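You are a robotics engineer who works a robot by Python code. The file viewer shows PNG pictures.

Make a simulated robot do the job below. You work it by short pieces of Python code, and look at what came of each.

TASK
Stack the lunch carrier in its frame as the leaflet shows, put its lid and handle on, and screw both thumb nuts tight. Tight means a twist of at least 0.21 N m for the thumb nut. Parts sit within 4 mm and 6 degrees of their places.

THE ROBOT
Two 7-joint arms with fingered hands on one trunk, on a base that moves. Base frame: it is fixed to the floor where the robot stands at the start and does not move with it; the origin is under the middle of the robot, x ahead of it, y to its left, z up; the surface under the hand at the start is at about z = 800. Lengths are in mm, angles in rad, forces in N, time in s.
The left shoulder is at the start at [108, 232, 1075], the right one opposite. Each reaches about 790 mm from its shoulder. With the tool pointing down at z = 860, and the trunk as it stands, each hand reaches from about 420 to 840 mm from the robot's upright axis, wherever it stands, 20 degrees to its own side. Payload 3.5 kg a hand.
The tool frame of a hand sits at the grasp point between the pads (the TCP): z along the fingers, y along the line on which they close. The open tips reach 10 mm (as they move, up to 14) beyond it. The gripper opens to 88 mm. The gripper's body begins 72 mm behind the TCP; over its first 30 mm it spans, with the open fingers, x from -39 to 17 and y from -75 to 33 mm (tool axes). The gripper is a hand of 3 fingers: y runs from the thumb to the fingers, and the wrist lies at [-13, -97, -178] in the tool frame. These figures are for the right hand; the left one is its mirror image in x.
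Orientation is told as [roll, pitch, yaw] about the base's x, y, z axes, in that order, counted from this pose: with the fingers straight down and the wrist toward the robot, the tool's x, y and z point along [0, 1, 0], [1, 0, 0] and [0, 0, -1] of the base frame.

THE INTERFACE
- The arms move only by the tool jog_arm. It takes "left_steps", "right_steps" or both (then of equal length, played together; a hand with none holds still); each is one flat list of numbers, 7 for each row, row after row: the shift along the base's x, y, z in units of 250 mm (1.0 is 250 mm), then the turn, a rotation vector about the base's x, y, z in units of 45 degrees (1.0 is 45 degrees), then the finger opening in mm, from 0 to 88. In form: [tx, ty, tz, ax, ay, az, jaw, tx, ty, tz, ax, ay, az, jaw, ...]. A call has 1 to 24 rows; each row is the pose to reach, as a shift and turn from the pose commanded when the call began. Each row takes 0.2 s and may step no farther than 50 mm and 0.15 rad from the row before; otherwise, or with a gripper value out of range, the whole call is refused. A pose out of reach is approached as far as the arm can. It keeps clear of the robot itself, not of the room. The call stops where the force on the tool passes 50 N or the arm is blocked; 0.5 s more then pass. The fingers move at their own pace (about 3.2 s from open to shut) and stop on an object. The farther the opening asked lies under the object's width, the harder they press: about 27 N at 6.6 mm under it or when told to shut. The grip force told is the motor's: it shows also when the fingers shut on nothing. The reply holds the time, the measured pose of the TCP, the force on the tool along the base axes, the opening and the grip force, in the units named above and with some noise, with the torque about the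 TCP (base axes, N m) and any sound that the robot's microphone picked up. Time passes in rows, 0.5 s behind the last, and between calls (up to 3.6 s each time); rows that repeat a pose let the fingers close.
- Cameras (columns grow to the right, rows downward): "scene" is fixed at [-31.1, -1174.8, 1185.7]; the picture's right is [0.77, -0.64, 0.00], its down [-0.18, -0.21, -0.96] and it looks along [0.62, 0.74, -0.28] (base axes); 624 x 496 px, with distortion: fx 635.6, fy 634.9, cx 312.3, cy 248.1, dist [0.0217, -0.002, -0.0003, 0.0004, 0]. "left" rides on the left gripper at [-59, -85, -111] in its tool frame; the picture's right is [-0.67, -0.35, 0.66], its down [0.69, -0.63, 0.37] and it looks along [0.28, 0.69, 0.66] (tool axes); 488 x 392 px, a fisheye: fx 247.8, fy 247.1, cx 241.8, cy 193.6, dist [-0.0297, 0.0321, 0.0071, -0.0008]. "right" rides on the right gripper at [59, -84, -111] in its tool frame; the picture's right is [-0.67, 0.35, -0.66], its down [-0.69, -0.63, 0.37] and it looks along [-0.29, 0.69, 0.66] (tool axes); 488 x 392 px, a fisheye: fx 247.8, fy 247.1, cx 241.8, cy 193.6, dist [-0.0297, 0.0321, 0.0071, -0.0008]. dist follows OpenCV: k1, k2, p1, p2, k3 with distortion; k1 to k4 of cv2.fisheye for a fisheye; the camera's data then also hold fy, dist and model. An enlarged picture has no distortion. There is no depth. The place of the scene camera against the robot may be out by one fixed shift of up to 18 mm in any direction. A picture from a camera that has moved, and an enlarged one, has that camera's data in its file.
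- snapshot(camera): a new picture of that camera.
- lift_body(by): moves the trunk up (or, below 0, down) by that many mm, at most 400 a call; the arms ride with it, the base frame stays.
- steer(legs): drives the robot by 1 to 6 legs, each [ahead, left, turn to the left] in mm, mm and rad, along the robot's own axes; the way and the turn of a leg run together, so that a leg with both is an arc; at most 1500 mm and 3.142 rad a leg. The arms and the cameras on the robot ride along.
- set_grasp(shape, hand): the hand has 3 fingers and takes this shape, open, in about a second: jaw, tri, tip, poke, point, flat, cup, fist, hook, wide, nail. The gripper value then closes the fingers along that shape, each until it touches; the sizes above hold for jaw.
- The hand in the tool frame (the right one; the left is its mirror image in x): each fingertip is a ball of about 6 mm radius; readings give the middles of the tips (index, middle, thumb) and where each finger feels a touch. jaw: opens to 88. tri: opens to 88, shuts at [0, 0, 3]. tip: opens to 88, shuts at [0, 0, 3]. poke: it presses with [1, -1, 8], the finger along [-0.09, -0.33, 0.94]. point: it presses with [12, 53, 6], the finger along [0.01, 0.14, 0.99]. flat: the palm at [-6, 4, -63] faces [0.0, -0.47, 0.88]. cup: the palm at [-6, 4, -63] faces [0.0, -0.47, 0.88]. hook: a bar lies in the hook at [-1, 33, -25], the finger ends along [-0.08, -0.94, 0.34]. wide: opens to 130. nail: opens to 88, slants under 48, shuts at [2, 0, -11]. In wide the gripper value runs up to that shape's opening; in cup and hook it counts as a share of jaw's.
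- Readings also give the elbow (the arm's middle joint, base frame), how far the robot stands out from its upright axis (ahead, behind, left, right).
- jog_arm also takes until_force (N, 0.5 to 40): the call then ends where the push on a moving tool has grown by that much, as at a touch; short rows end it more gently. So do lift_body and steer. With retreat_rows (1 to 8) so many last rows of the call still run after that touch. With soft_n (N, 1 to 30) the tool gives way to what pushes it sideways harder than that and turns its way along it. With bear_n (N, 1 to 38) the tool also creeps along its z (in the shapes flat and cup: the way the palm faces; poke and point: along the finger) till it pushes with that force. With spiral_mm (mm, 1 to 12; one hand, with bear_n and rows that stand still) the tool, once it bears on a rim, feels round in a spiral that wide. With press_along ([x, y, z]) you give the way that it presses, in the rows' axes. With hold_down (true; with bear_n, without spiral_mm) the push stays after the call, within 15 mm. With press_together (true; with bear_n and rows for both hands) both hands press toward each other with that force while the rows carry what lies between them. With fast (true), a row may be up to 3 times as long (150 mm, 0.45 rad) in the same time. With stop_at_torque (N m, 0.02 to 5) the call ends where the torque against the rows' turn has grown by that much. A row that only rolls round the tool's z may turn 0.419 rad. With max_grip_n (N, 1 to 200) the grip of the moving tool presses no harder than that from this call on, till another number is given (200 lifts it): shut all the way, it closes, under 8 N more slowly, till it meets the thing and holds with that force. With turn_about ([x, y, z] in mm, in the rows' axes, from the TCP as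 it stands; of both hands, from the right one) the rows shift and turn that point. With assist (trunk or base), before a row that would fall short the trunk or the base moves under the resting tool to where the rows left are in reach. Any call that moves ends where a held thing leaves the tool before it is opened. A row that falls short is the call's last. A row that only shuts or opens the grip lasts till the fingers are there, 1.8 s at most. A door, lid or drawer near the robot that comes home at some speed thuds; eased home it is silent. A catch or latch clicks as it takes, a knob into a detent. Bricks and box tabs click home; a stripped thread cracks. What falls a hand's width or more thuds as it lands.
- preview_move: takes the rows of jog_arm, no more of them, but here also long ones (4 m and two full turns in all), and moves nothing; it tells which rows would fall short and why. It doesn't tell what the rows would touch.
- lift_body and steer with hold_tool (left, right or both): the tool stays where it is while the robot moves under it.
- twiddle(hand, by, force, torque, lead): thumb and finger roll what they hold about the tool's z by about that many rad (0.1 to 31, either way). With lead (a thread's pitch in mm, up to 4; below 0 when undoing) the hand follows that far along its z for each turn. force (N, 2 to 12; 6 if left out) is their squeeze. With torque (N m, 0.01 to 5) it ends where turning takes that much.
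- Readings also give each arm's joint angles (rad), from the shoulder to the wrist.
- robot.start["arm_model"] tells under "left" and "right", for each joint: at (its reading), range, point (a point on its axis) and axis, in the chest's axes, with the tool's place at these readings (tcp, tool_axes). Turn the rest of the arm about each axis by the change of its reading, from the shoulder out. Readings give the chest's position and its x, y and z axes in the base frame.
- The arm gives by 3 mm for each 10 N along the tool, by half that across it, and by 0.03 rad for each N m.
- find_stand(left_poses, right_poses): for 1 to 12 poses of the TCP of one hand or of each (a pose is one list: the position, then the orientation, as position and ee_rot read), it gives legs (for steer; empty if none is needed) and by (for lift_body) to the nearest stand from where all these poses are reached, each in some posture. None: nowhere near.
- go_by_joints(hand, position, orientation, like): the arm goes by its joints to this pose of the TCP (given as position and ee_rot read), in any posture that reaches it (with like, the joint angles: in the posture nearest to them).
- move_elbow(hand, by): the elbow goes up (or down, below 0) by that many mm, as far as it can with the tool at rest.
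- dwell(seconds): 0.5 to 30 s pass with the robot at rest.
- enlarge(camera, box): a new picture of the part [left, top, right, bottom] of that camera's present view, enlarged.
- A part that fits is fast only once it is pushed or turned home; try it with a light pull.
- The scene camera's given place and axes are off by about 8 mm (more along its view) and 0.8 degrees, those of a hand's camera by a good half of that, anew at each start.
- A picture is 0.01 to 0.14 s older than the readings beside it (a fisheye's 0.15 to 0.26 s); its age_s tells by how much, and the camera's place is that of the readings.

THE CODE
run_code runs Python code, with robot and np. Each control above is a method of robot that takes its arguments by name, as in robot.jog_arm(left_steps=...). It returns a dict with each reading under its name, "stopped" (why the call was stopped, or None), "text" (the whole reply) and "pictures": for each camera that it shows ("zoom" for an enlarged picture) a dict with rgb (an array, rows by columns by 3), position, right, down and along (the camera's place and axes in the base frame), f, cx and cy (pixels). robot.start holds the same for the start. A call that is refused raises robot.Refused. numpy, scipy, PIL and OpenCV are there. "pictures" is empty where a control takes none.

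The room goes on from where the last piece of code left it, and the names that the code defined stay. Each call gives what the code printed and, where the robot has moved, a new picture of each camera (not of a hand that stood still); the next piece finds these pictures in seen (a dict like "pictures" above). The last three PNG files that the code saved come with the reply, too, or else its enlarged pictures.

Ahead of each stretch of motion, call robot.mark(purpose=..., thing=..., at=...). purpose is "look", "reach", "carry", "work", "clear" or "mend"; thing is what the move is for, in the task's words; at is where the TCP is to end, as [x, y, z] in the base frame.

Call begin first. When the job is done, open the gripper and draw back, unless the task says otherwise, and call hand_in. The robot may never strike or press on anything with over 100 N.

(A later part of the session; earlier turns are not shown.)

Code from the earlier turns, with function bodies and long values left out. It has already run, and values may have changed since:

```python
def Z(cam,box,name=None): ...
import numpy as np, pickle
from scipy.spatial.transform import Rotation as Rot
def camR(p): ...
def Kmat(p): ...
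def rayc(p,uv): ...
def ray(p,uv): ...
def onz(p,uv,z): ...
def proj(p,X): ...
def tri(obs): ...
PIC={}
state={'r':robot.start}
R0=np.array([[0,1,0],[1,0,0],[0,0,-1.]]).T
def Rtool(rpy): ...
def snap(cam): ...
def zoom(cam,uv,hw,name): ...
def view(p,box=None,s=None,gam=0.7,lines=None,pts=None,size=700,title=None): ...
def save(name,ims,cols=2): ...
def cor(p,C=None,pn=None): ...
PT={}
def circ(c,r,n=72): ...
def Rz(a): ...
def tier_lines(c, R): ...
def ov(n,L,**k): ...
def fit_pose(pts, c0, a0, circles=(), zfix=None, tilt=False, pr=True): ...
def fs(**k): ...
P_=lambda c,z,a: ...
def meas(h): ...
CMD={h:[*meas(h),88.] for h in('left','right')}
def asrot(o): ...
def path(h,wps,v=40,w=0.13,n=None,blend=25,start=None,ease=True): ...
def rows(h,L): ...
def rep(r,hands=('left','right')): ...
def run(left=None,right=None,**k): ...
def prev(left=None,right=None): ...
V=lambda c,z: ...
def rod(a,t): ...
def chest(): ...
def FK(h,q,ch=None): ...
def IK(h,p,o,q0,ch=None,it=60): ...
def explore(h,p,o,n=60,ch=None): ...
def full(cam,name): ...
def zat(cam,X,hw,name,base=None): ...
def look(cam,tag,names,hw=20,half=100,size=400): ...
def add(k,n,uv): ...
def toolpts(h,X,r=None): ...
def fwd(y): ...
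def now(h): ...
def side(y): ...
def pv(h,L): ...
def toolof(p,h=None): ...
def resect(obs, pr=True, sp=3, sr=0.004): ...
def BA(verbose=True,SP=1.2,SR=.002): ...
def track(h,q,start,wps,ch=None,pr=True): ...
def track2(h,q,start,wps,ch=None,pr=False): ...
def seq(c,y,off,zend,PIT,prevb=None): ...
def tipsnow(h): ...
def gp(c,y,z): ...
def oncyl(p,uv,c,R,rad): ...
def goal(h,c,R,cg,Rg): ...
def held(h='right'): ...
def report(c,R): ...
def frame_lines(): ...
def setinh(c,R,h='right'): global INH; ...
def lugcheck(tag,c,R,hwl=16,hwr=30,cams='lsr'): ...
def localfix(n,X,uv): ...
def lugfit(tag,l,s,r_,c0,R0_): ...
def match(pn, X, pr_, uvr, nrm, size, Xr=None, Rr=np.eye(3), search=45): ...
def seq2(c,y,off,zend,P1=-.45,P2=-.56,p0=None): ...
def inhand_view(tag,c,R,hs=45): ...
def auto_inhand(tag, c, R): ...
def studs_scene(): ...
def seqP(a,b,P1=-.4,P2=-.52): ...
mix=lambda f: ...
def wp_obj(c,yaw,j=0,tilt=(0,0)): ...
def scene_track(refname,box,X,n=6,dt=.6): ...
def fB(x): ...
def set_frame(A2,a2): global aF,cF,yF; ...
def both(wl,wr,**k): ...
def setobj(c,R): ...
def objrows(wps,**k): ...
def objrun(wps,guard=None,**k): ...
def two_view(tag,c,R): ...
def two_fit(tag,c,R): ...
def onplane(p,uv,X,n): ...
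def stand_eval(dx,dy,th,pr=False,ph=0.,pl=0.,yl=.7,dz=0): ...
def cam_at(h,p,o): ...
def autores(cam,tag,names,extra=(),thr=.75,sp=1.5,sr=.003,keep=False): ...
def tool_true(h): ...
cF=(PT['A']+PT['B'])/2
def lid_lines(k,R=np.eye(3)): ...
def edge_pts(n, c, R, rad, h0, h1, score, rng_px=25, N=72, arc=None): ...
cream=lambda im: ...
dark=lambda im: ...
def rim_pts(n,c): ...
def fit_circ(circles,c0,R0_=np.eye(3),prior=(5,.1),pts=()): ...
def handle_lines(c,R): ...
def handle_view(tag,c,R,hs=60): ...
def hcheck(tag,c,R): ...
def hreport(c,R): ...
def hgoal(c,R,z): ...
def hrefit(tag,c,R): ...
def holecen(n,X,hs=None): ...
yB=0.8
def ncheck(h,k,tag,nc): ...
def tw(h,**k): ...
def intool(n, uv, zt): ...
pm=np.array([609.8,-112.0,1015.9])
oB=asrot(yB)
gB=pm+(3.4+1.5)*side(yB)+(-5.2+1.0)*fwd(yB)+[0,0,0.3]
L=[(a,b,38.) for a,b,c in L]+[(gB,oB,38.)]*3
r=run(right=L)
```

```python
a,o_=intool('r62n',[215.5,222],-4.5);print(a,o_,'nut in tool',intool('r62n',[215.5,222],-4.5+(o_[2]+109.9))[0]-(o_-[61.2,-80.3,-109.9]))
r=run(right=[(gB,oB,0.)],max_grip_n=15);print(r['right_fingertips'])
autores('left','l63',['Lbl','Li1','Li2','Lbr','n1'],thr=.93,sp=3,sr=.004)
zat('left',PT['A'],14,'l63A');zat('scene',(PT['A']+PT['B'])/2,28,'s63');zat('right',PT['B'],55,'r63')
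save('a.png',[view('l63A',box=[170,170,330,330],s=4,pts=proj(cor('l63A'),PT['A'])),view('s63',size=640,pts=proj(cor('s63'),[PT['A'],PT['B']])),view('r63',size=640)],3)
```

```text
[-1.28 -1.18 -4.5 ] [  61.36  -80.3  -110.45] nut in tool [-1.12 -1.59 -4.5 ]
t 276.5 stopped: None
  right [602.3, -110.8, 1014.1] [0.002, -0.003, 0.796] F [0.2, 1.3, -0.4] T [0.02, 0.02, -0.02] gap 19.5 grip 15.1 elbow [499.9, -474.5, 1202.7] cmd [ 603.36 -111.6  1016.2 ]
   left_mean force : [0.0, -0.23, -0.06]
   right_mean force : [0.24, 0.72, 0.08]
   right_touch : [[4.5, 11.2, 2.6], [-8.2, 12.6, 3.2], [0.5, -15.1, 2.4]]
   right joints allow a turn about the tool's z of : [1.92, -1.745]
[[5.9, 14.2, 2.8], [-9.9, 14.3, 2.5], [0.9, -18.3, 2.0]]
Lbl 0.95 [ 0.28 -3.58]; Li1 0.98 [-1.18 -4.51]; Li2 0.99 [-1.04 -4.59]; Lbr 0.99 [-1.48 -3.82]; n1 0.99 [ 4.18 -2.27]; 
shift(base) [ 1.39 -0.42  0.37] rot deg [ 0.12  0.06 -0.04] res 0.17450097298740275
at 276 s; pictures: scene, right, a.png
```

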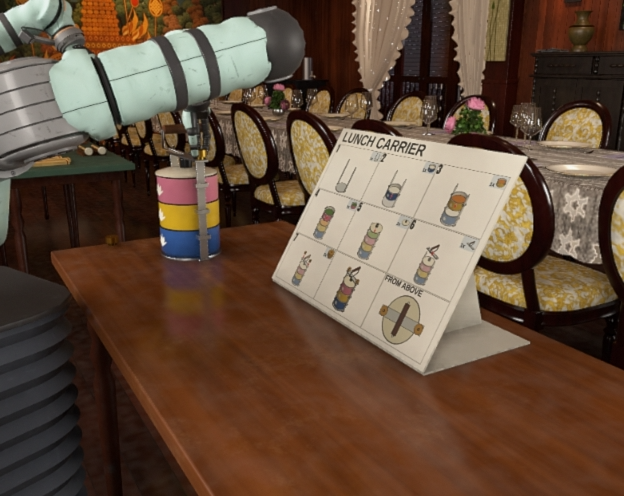

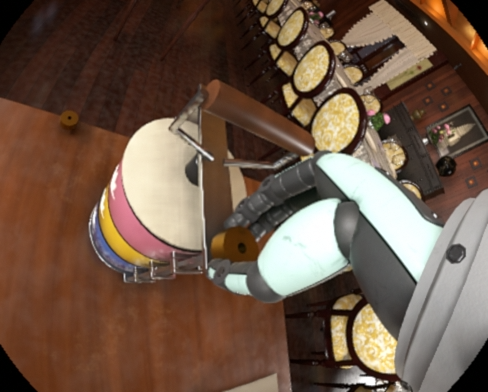

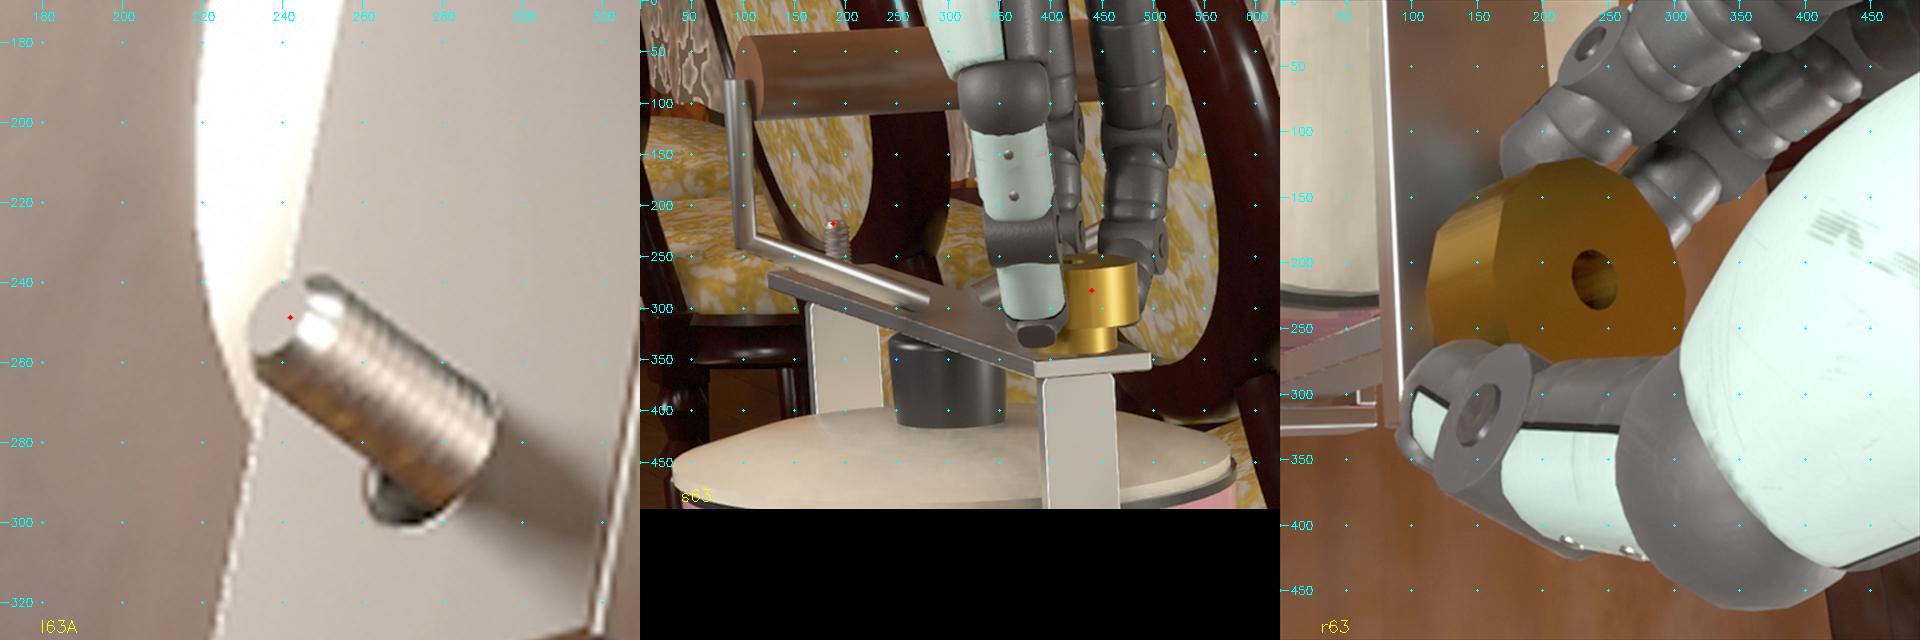

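```python
y1=-0.91;yA=-0.8
qL=np.array(state['r']['left_joint angles'])
w=[(V(PT['n1'],900),y1,88),(V(PT['n1'],814),y1,44),(V(PT['n1'],900),y1,0),([580,70,1045],yA,0),(V(PT['A'],1031),yA,0),(V(PT['A'],1015),yA,0),(V(PT['A'],1015),yA-.8,0)]
print(track2('left',qL,CMD['left'],w,pr=True)[1]);print(pv('left',w))
robot.mark(purpose='reach',thing='thumb nut',at=V(PT['n1'],814).tolist())
r=run(left=path('left',[(V(PT['n1'],900),y1,88)],v=36))
r=robot.set_grasp(shape='tip',hand='left');CMD['left'][2]=88.;rep(r);print(r['left_fingertips'])
n='l64n1';zat('left',PT['n1'],28,n);uv,rad=holecen(n,PT['n1']);print(uv,rad,onz(cor(n),uv,817.4)-PT['n1']);ims=[view(n,pts=[uv,proj(cor(n),PT['n1'])[0]],size=500)]
T=tipsnow('left');zat('scene',T[[0,2]].mean(0),30,'s64');ims.append(view('s64',pts=proj(cor('s64'),T),size=700));save('a.png',ims)
```

```text
   [ 0.95  1.23 -0.69  1.89  1.98 -1.25 -0.04] elbow [ 209.45  328.87 1054.79] wr [ 464.12  197.94 1077.84]
   [ 0.81  1.12 -0.73  1.81  1.81 -1.12 -0.17] elbow [ 203.41  317.59 1007.26] wr [464.13 197.94 991.84]
   [ 0.95  1.23 -0.69  1.89  1.98 -1.25 -0.04] elbow [ 209.45  328.81 1054.52] wr [ 464.12  197.94 1077.84]
   [ 1.44  1.1  -0.79  1.67  2.13 -1.52  0.31] elbow [ 292.09  289.95 1123.99] wr [ 521.63  148.25 1222.83]
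   [ 1.51  0.9  -0.85  1.51  2.02 -1.5   0.32] elbow [ 336.61  248.79 1116.57] wr [ 564.21   99.71 1208.83]
   [ 1.48  0.9  -0.85  1.53  1.99 -1.47  0.31] elbow [ 335.02  250.28 1107.21] wr [ 564.22   99.71 1192.83]
   [ 1.56  0.68 -0.79  1.04  2.54 -1.99 -0.44] elbow [ 374.41  195.05 1108.88] wr [ 638.08  117.83 1192.85]
m0.32(j5@6) ez1007 sv0.27
every row is in reach
t 278.5 stopped: None
  left [512.2, 115.8, 899.3] [-0.002, 0.0, -0.913] F [-0.2, 0.3, -0.7] T [-0.01, 0.0, -0.01] gap 86.1 grip 0.0 elbow [205.7, 330.3, 1059.1] cmd [513.53 113.75 900.  ]
   right_touch : [[3.6, 11.9, 2.2], [-9.1, 11.4, 3.1], [0.4, -14.1, 1.9]]
   left joints allow a turn about the tool's z of : [1.396, -1.92]
t 279.4 stopped: None
  left [510.9, 115.9, 900.5] [0.0, 0.0, -0.913] F [-0.6, 0.1, -0.1] T [-0.02, 0.02, -0.01] gap 87.9 grip 0.1 elbow [204.7, 329.5, 1058.2] cmd [513.53 113.75 900.  ]
  right [601.8, -110.2, 1014.5] [0.002, -0.003, 0.796] F [-1.9, 1.4, -0.8] T [0.02, 0.0, 0.02] gap 19.3 grip 15.1 elbow [499.9, -474.5, 1202.7] cmd [ 603.36 -111.6  1016.2 ]
   right_touch : [[3.3, 10.8, 2.9], [-10.0, 11.3, 2.8], [-0.5, -13.9, 2.8]]
[[-1.3, 49.4, 2.9], [7.4, -2.7, -35.1], [0.5, -49.9, 1.6]]
[230.07 243.05] 3.3497708613858332 [ 0.22  1.37 -0.05]
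at 279 s; pictures: scene, left, a.png
```

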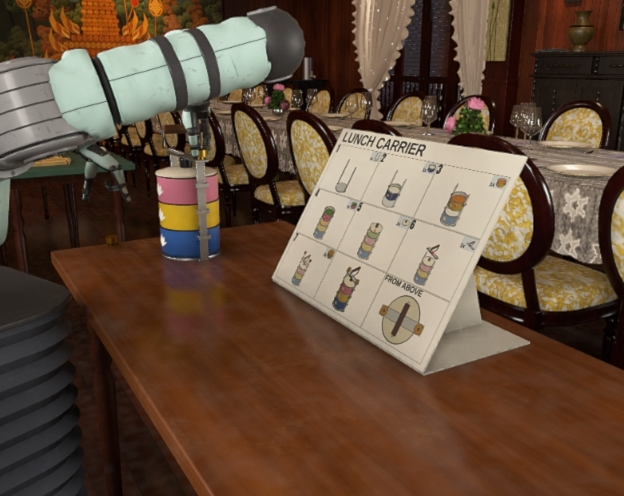

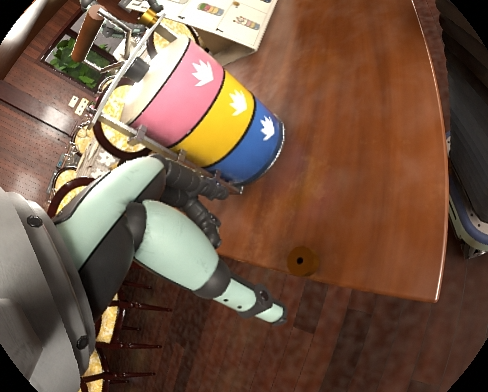

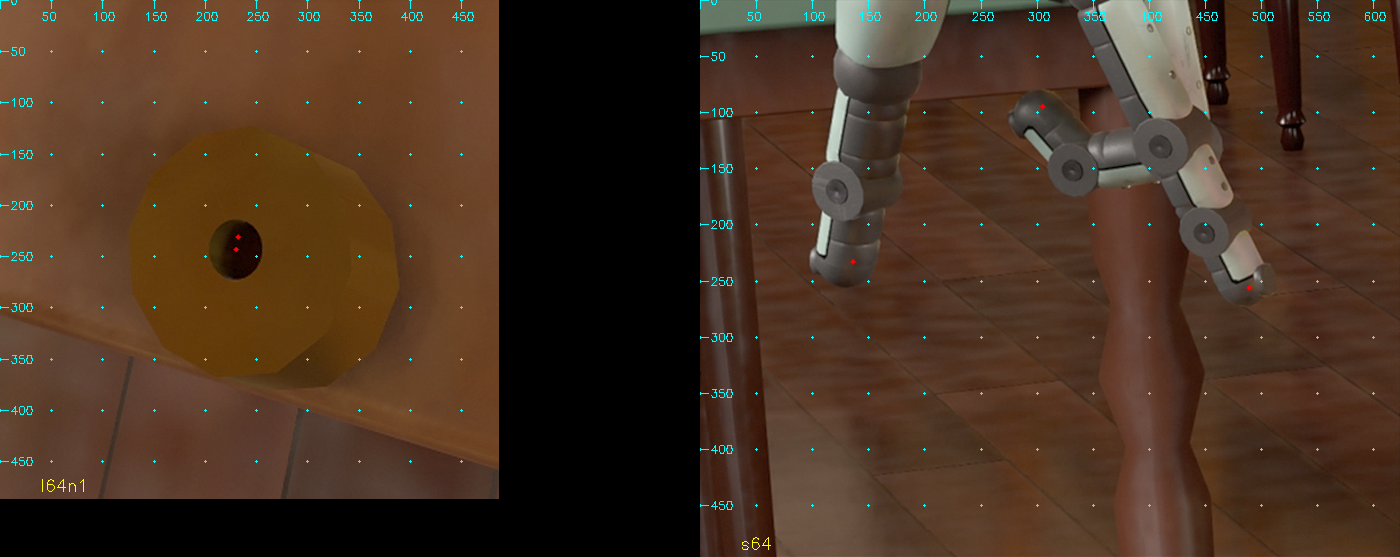

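```python
X,e=tri([(cor('l63A'),[239,248.5]),(cor('s63'),[190.5,216.5])]);print(X,e,PT['A'])
g1=V(PT['n1'],814)+[2.4,-1.2,0]
r=run(left=path('left',[(g1+[0,0,25],y1,44),(g1,y1,42)],v=18,blend=10))
T=tipsnow('left');print(r['left_fingertips'],(T[[0,2]]-PT['n1'])@Rz(y1))
ims=[]
n='l65n1';zat('left',PT['n1'],60,n);uv,rad=holecen(n,PT['n1']);print(uv,rad,(onz(cor(n),uv,817.4)-PT['n1'])@Rz(y1),intool(n,uv,-4));ims.append(view(n,pts=np.r_[[uv],proj(cor(n),T)],size=500))
zat('scene',T[[0,2]].mean(0),20,'s65');ims.append(view('s65',pts=proj(cor('s65'),np.r_[T,[PT['n1']]]),size=600))
zat('right',T[[0,2]].mean(0),24,'r65t');ims.append(view('r65t',pts=proj(cor('r65t'),np.r_[T,[PT['n1']]]),size=500))
save('a.png',ims,4)
```

```text
[ 623.15   21.25 1013.09] [0.01 0.01] [ 622.58   21.46 1012.85]
t 281.2 stopped: None
  left [514.6, 114.1, 814.4] [-0.002, 0.0, -0.913] F [0.2, 0.2, 0.8] T [0.02, -0.05, -0.01] gap 42.0 grip 0.0 elbow [202.7, 316.6, 1010.5] cmd [515.93 112.55 814.  ]
   right_touch : [[3.3, 10.6, 3.4], [-8.7, 11.7, 3.3], [-0.9, -13.5, 1.8]]
   left joints allow a turn about the tool's z of : [4.014, -1.92]
[[-0.1, 27.1, 2.5], [7.7, -2.4, -40.6], [0.0, -27.4, 2.8]] [[ 28.5   -0.77  -7.98]
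 [-26.    -0.38  -8.25]]
[272.46 229.19] 3.268945265521523 [-3.93 -4.56 -0.05] (array([-6.2 , -5.07, -4.  ]), array([ -65.98,  -87.75, -112.08]))
at 281 s; pictures: scene, left, a.png
```

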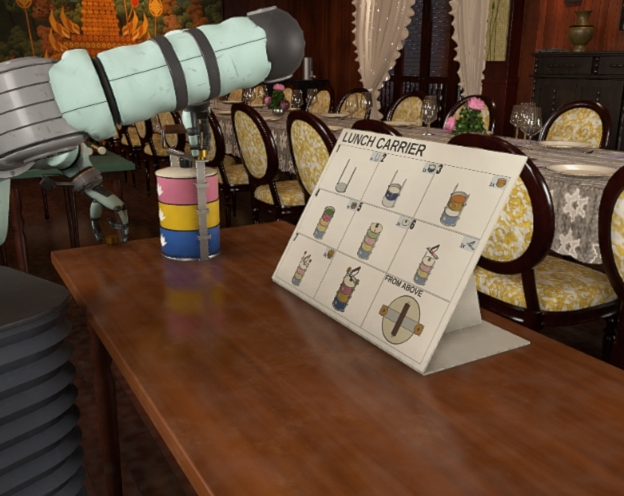

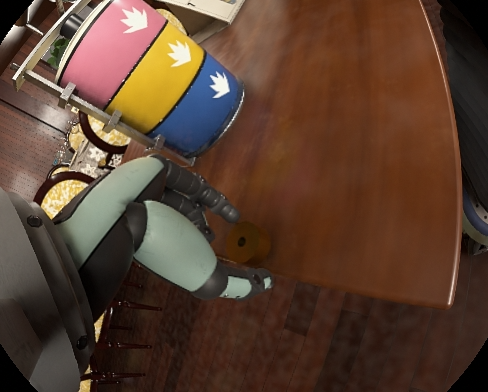

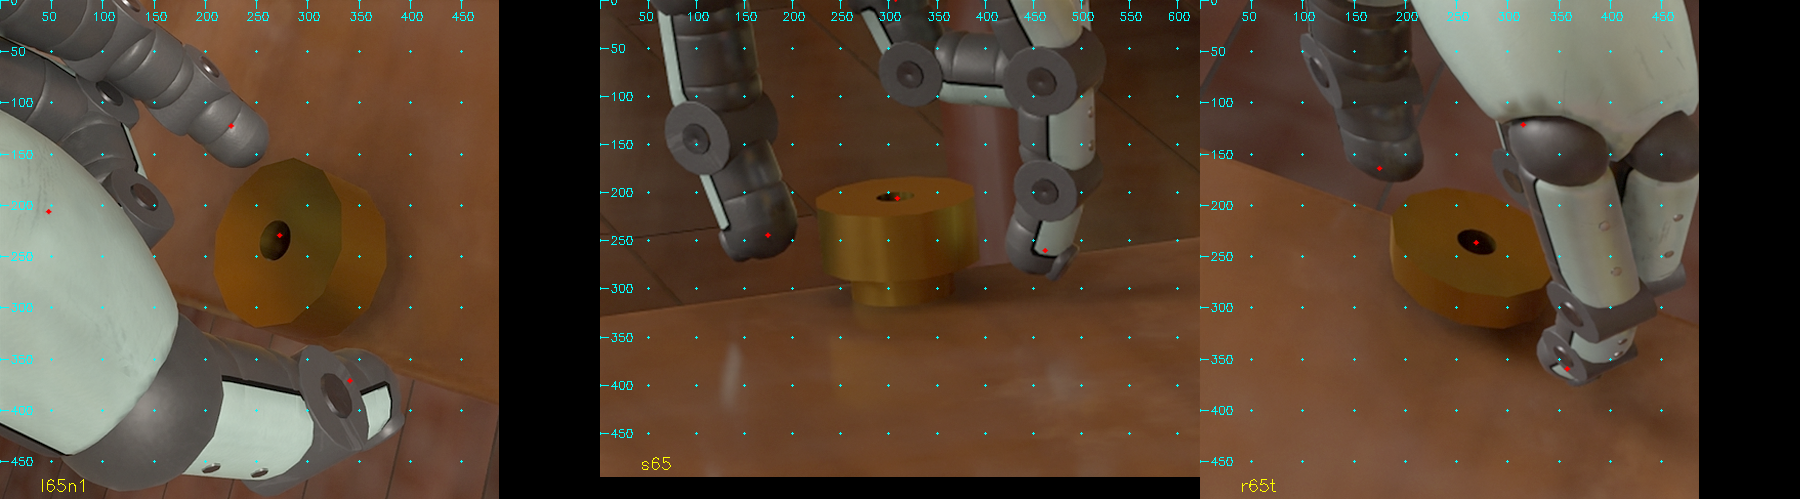

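```python
g1=g1-2.2*side(y1)+0.5*fwd(y1);o1=CMD['left'][1]
r=run(left=[(g1,o1,38.),(g1,o1,0.)],max_grip_n=9)
print(r['left_fingertips'],r['right_grasp_force'])
T=tipsnow('left');ims=[]
n='l66n1';zat('left',PT['n1'],50,n);ims.append(view(n,pts=proj(cor(n),T),size=600))
zat('scene',T[[0,2]].mean(0),20,'s66');ims.append(view('s66',pts=proj(cor('s66'),np.r_[T,[PT['n1']]]),size=600))
zat('right',T[[0,2]].mean(0),24,'r66t');ims.append(view('r66t',pts=proj(cor('r66t'),np.r_[T,[PT['n1']]]),size=600))
save('a.png',ims,4)
```

```text
t 283.0 stopped: None
  left [514.0, 112.3, 814.2] [-0.002, 0.0, -0.913] F [-0.3, -0.5, 0.9] T [0.05, 0.0, 0.0] gap 23.9 grip 9.0 elbow [202.7, 316.6, 1010.5] cmd [514.5  110.81 814.  ]
   left_touch : [[-0.8, 12.4, 3.4], None, [0.4, -13.6, 3.2]]
   right_touch : [[3.3, 11.0, 3.3], [-8.7, 11.8, 3.2], [-1.6, -13.8, 2.6]]
   left joints allow a turn about the tool's z of : [4.014, -1.92]
[[-0.8, 15.9, 2.0], [7.2, -2.2, -45.0], [-0.4, -17.7, 2.3]] 14.8
at 283 s; pictures: scene, left, a.png
```

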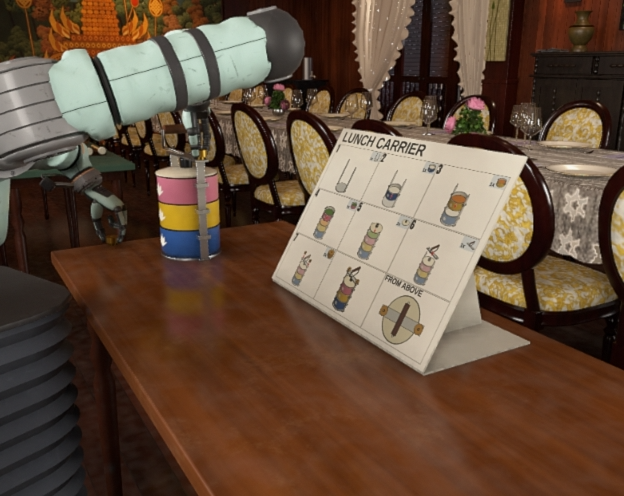

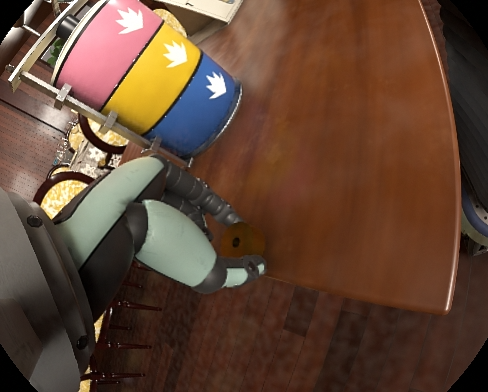

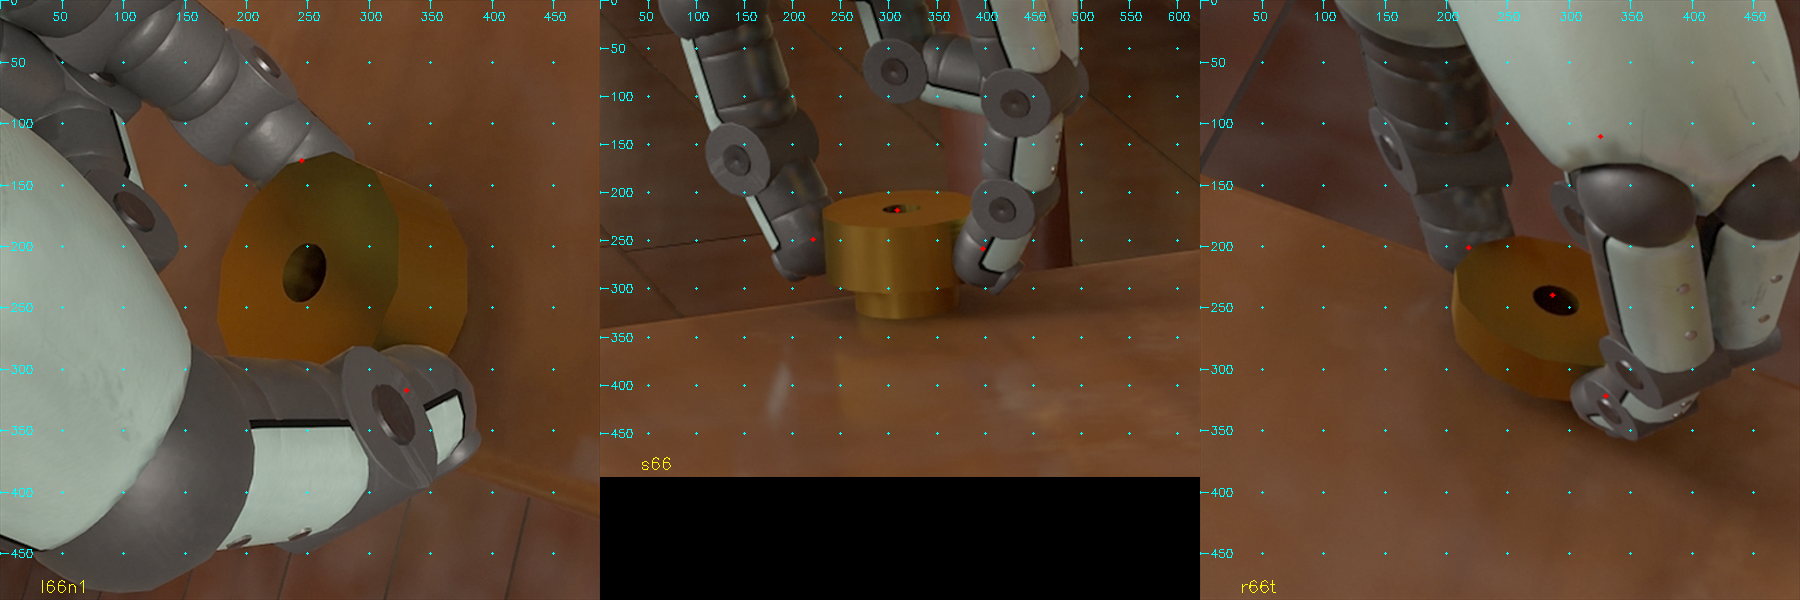

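```python
PT['A']=X.copy()
tA=V(PT['A'],1031.5)+[0.6,-2.0,0]
robot.mark(purpose='carry',thing='thumb nut',at=V(tA,1019).tolist())
L=path('left',[(g1+[0,0,60],y1,0),([545,105,990],-.86,0),([592,60,1050],yA,0),(V(tA,1052)+[-3,4,0],yA,0),(tA,yA,0)],v=32,blend=18)
for l in L: print(l[0].round(0),end=' ')
r=run(left=L);print(r['left_fingertips'],r['right_ft_force'])
ncheck('left','A','67',V(PT['A'],1035))
```

```text
[515. 111. 825.] [515. 111. 848.] [517. 110. 878.] [523. 109. 907.] [531. 108. 935.] [538. 106. 964.] [548. 101. 990.] [ 562.   88. 1012.] [ 578.   73. 1032.] [ 595.   56. 1047.] [ 611.   35. 1049.] [ 621.   23. 1039.] [ 624.   19. 1032.] t 286.0 stopped: None
  left [623.5, 20.3, 1031.9] [-0.006, 0.0, -0.801] F [0.3, -0.3, 0.3] T [-0.02, -0.01, 0.04] gap 22.6 grip 9.2 elbow [336.0, 250.1, 1122.3] cmd [ 623.75   19.25 1031.5 ]
   left_touch : [[-0.1, 12.3, 2.5], None, [-0.4, -14.1, 2.6]]
   right_touch : [[3.4, 10.2, 3.8], [-9.1, 12.3, 3.4], [-0.8, -14.4, 1.5]]
   left joints allow a turn about the tool's z of : [1.222, -2.443]
[[0.0, 16.6, 2.9], [6.2, -2.2, -49.5], [-0.4, -17.7, 2.3]] [-0.4, 1.3, 0.7]
l67n [[281.8, 241.1], [195.9, 210.1]]
s67n [[316.0, 332.1], [306.4, 166.3]]
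r67n [[185.2, 323.9], [312.8, 181.6]]
at 286 s; pictures: scene, left, a.png
```

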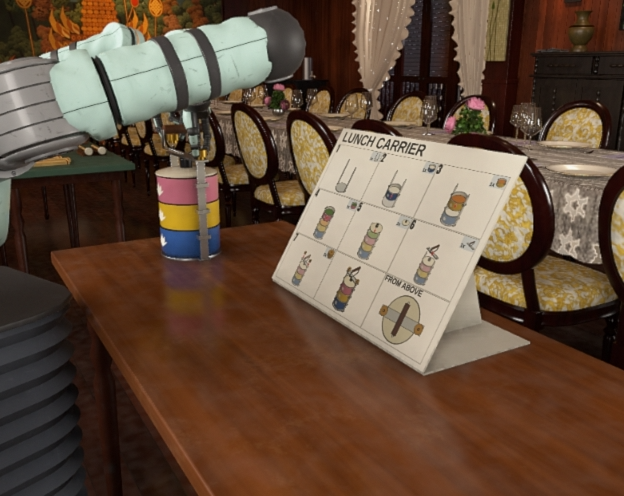

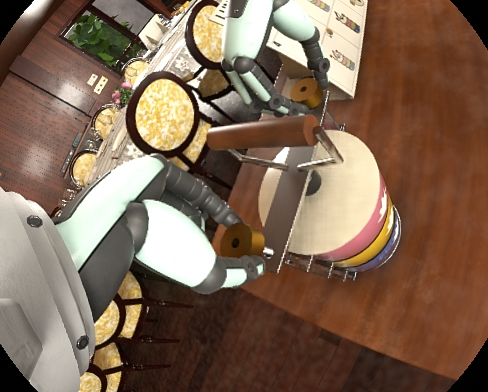

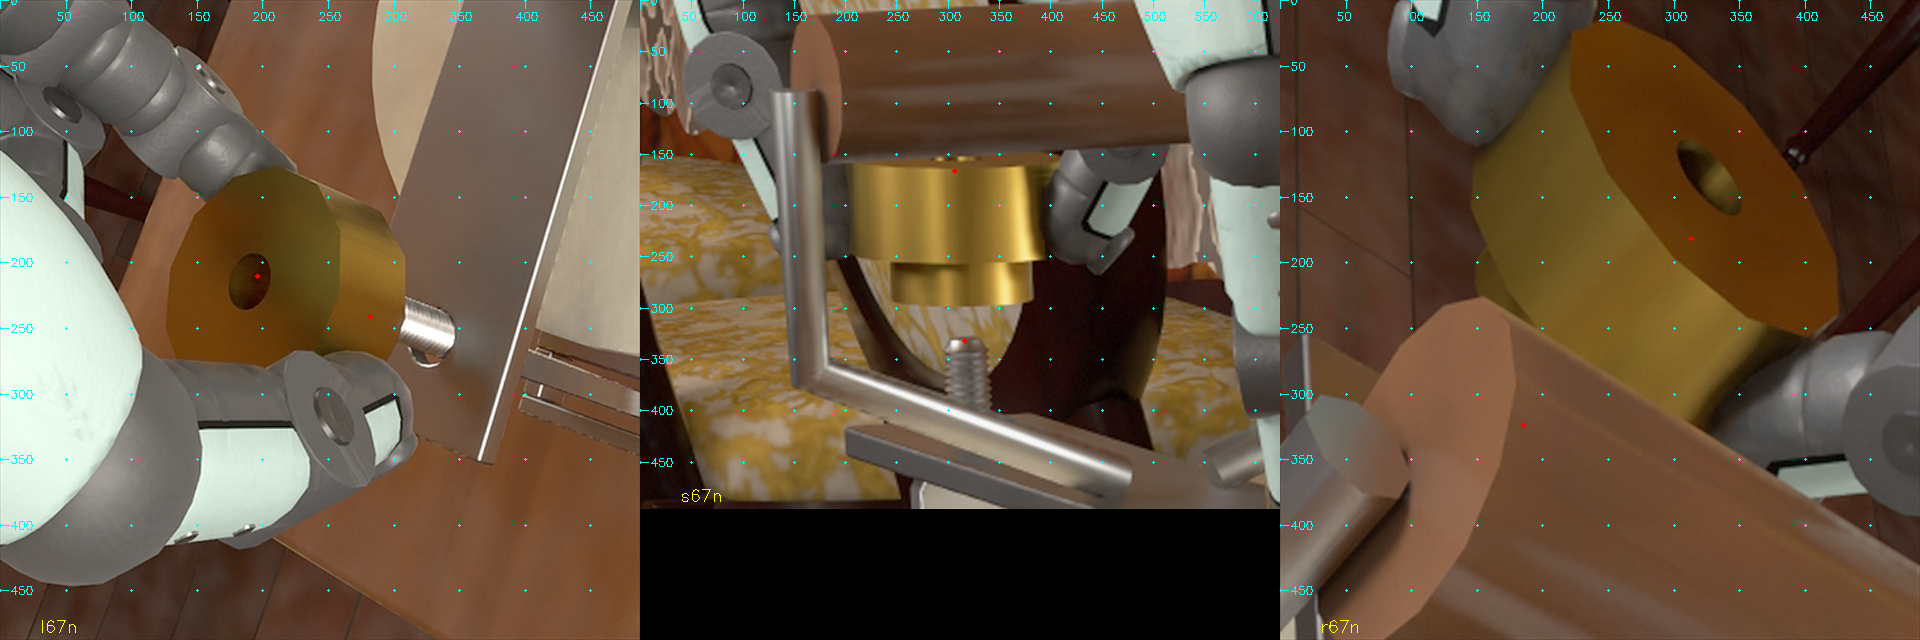

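```python
pl=cor('l67n');zt=1013.1+(331-152)/7.57;print(zt)
a=np.ravel(onz(pl,[190,214],zt));b=np.ravel(onz(pl,[331.5,253.5],1000.9));print(a,b,a-b)
ps=cor('s67n');d=PT['A']-ps['position'];d[2]=0;d/=np.linalg.norm(d);rt=np.array([d[1],-d[0],0]);print('scene dir',d,'right',rt,(a-b)@rt,(a-b)@d)
save('a.png',[view('l67n',box=[160,180,370,290],s=4,lines=[proj(pl,circ(b,3,40)),proj(pl,circ(b+[0,0,5],3,40)),proj(pl,circ(a,3.15,40))]),view('s67n',box=[190,140,430,410],s=3)],2)
```

```text
1036.745970937913
[ 622.49   22.21 1036.75] [ 621.53   20.61 1000.9 ] [ 0.96  1.6  35.85]
scene dir [0.48 0.88 0.  ] right [ 0.88 -0.48  0.  ] 0.07567071635348888 1.8673658312305055
at 286 s; pictures: a.png
```

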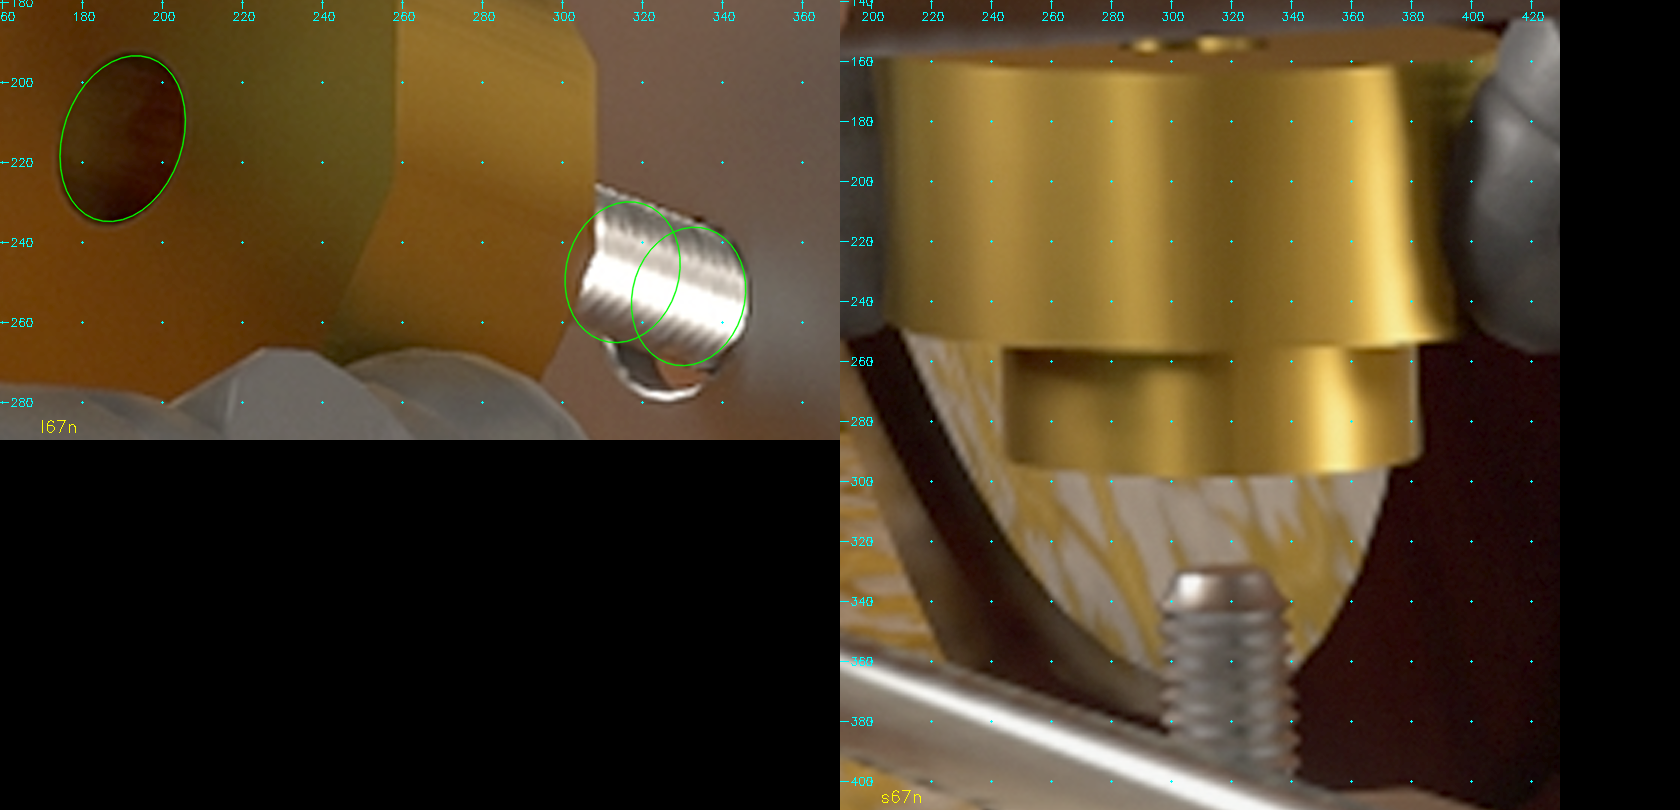

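```python
p=CMD['left'][0]+[-0.8,-1.4,0];o=CMD['left'][1]
L=[(p+[0,0,-dz],o,0.) for dz in (1.2,2.6,4,5.5,7,8.7,10.4,12,13.5,15,16.5)]
r=run(left=L,until_force=2.5)
print(r['left_fingertips'])
ncheck('left','A','68',V(PT['A'],1023))
```

```text
t 288.7 stopped: stopped in row 11 (left hand): the force on the tool changed by as much as was asked; the commanded pose now lies on the row's line, as far along as the tool got
  left [622.3, 19.1, 1019.0] [-0.006, 0.0, -0.801] F [-0.6, 2.7, 0.8] T [0.03, 0.04, 0.04] gap 22.5 grip 8.7 elbow [333.4, 248.6, 1114.4] cmd [ 622.3   19.1 1019. ]
   left_touch : [[-0.5, 12.5, 3.4], None, [0.8, -14.2, 2.1]]
   right_touch : [[4.2, 11.7, 4.3], [-8.6, 12.2, 3.2], [-0.3, -13.8, 1.9]]
   left joints allow a turn about the tool's z of : [1.222, -2.443]
   stopped in row 11 (left hand) : the force on the tool changed by as much as was asked; the commanded pose now lies on the row's line, as far along as the tool got
[[0.0, 16.6, 2.9], [6.2, -2.2, -49.5], [1.2, -18.4, 2.8]]
l68n [[264.9, 233.4], [223.2, 218.8]]
s68n [[316.0, 285.0], [311.6, 210.2]]
r68n [[225.7, 286.1], [281.1, 224.3]]
at 289 s; pictures: scene, left, a.png
```

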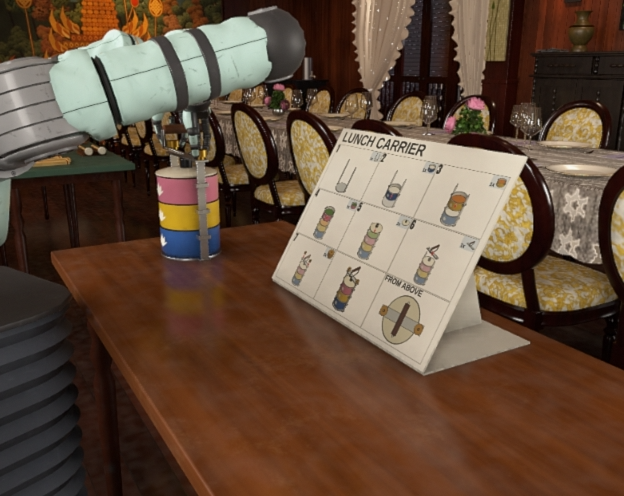

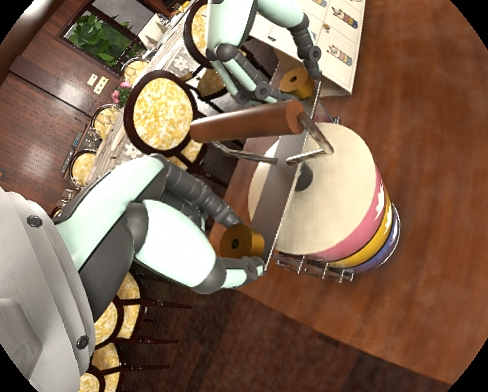

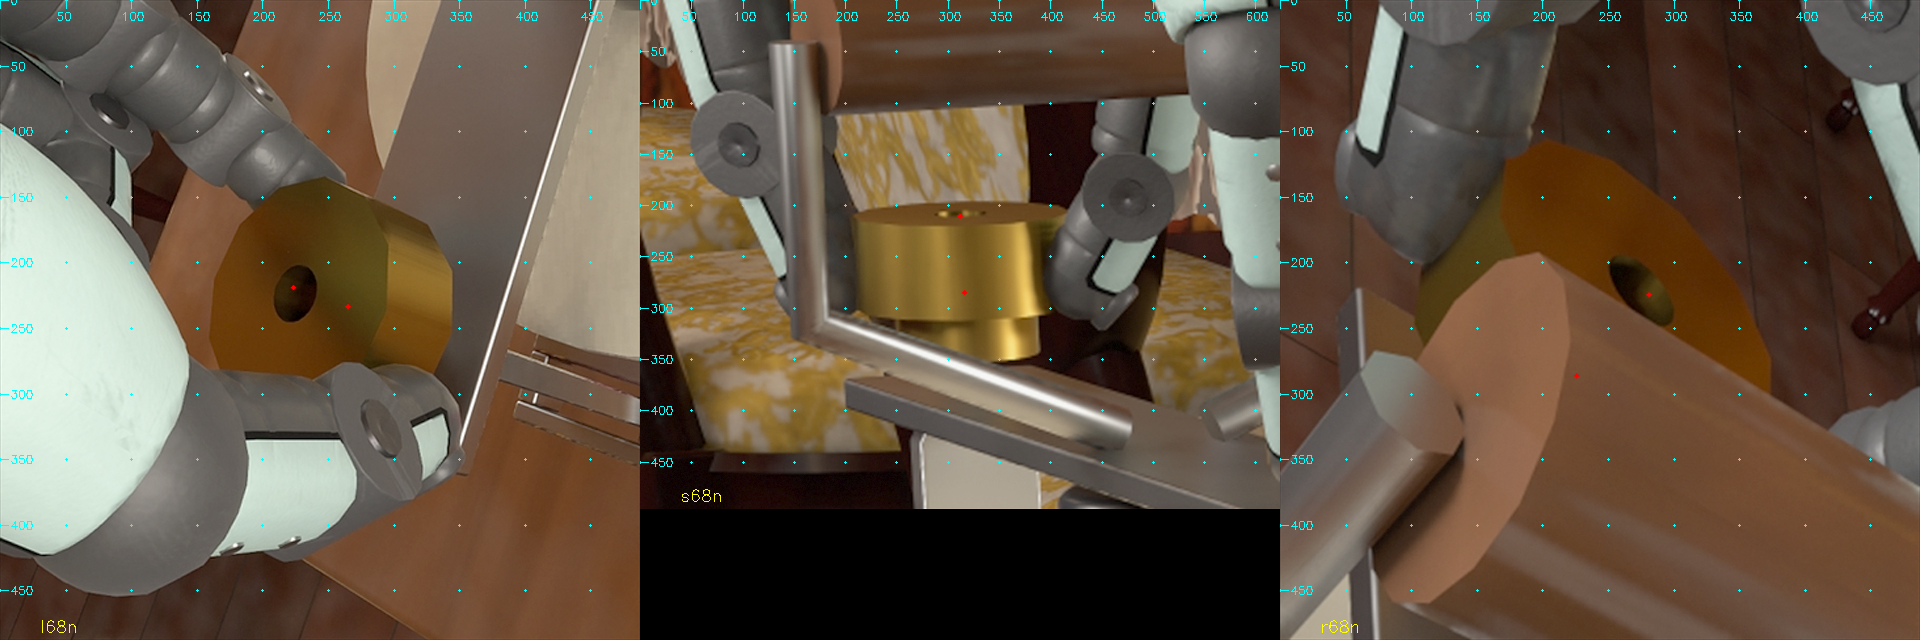

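```python
robot.mark(purpose='work',thing='thumb nut',at=[622.5,19.3,1015])
r=tw('left',by=18,force=6,torque=0.1,lead=1.3)
ncheck('left','A','69',V(PT['A'],1023))
```

```text
t 322.1 stopped: the twist at the wrist rose to the torque asked for
  left [619.5, 14.6, 1010.5] [-0.005, -0.005, -0.805] F [0.6, -0.6, 0.0] T [-0.01, 0.01, 0.0] gap 35.5 grip 0.0 elbow [333.8, 250.9, 1108.4] cmd [ 619.5   14.6 1010.5]
   left_mean force : [-0.29, -0.34, 0.72]
   right_mean force : [-0.41, 2.11, 0.26]
   right_touch : [[2.9, 10.6, 3.9], [-8.4, 12.2, 2.6], [-1.2, -13.5, 1.9]]
   fingers rolled : 8.395
   strokes : 12
[[0.2, 24.1, 3.1], [7.0, -2.8, -39.8], [-0.1, -24.8, 3.5]]
fingers rolled: 8.395
strokes: 12
stopped: the twist at the wrist rose to the torque asked for
l69n [[275.3, 227.4], [230.8, 213.5]]
s69n [[316.0, 285.0], [311.6, 210.2]]
r69n [[226.6, 289.0], [282.2, 227.1]]
at 322 s; pictures: scene, left, a.png
```

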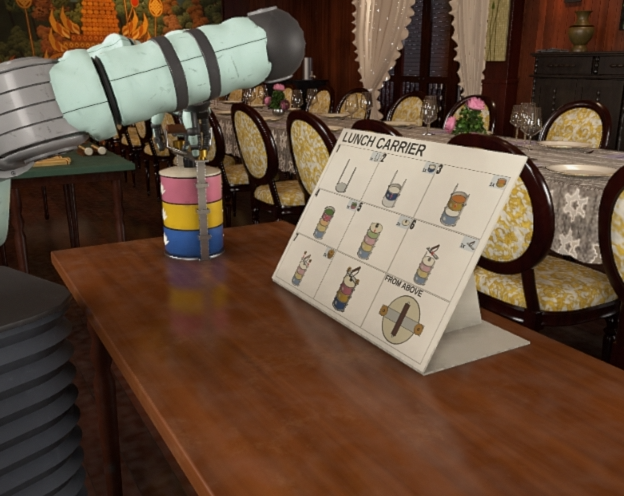

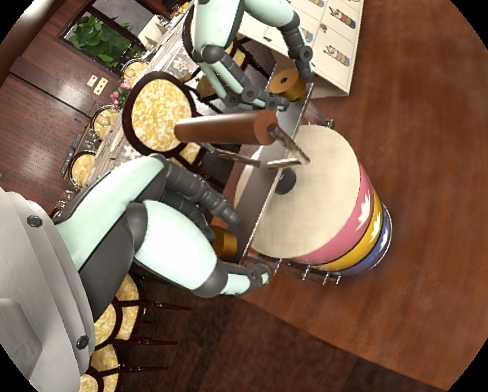

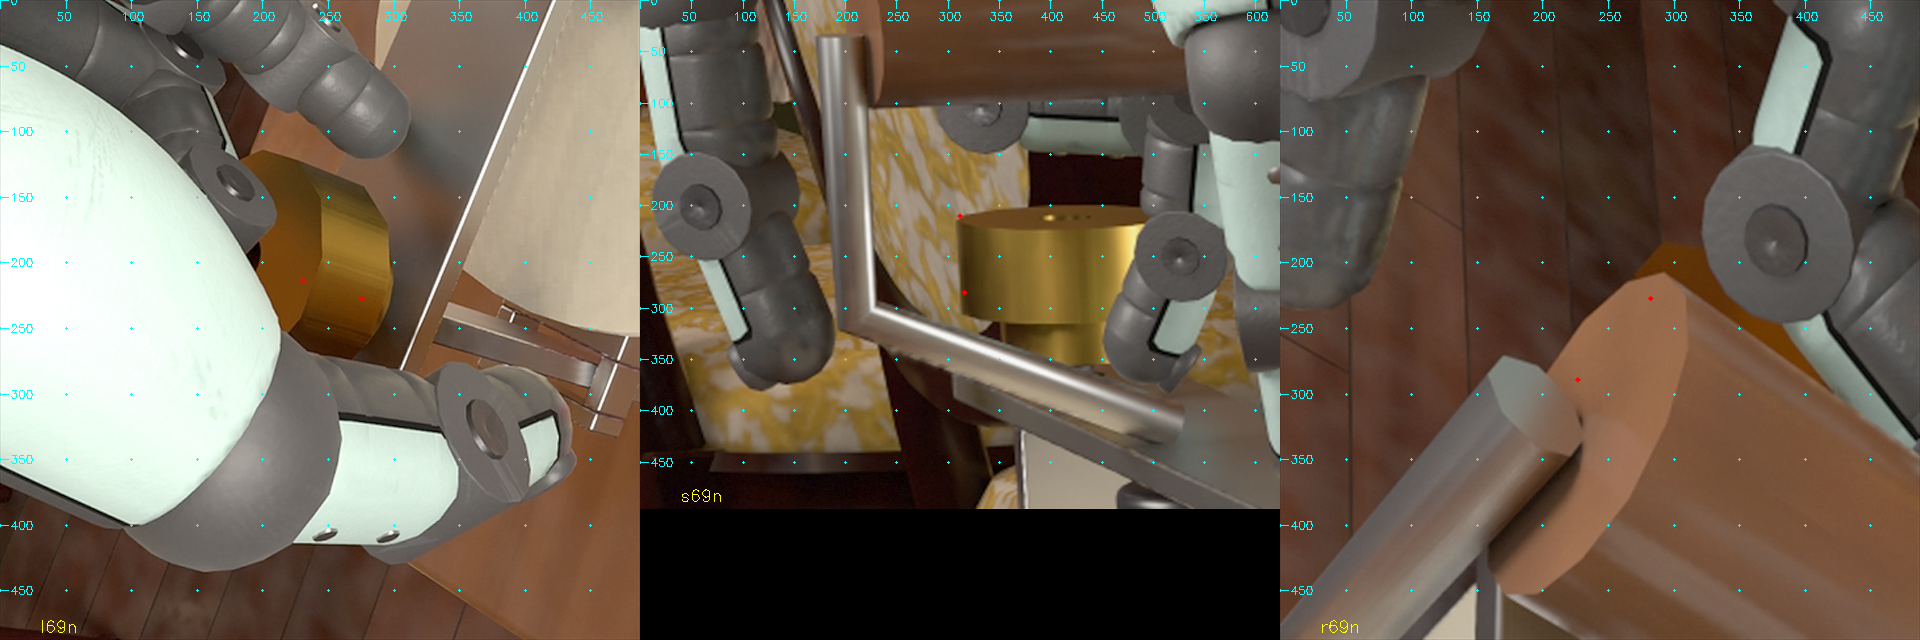

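```python
NOM={'left':np.array([-59,-85,-111.]),'right':np.array([59,-84,-111.])}
def tl(n,uv,zt):
    p=PIC[n];Rt=Rot.from_euler('xyz',p['rpy']).as_matrix()@R0
    o=NOM[p['cam']];d=Rt.T@ray(p,uv)[0];return o+d*(zt-o[2])/d[2]
zat('scene',V(cF,925),75,'s69w')
save('a.png',[view('l69n',box=[200,20,340,160],s=4),view('l65n1',box=[170,70,310,210],s=4),view('r54n2',box=[190,60,330,200],s=4)],3)
save('b.png',[view('s69w',size=900),view('s66',box=[150,130,470,350],s=2.8)],2)
```

```text
at 322 s; pictures: a.png, b.png
```

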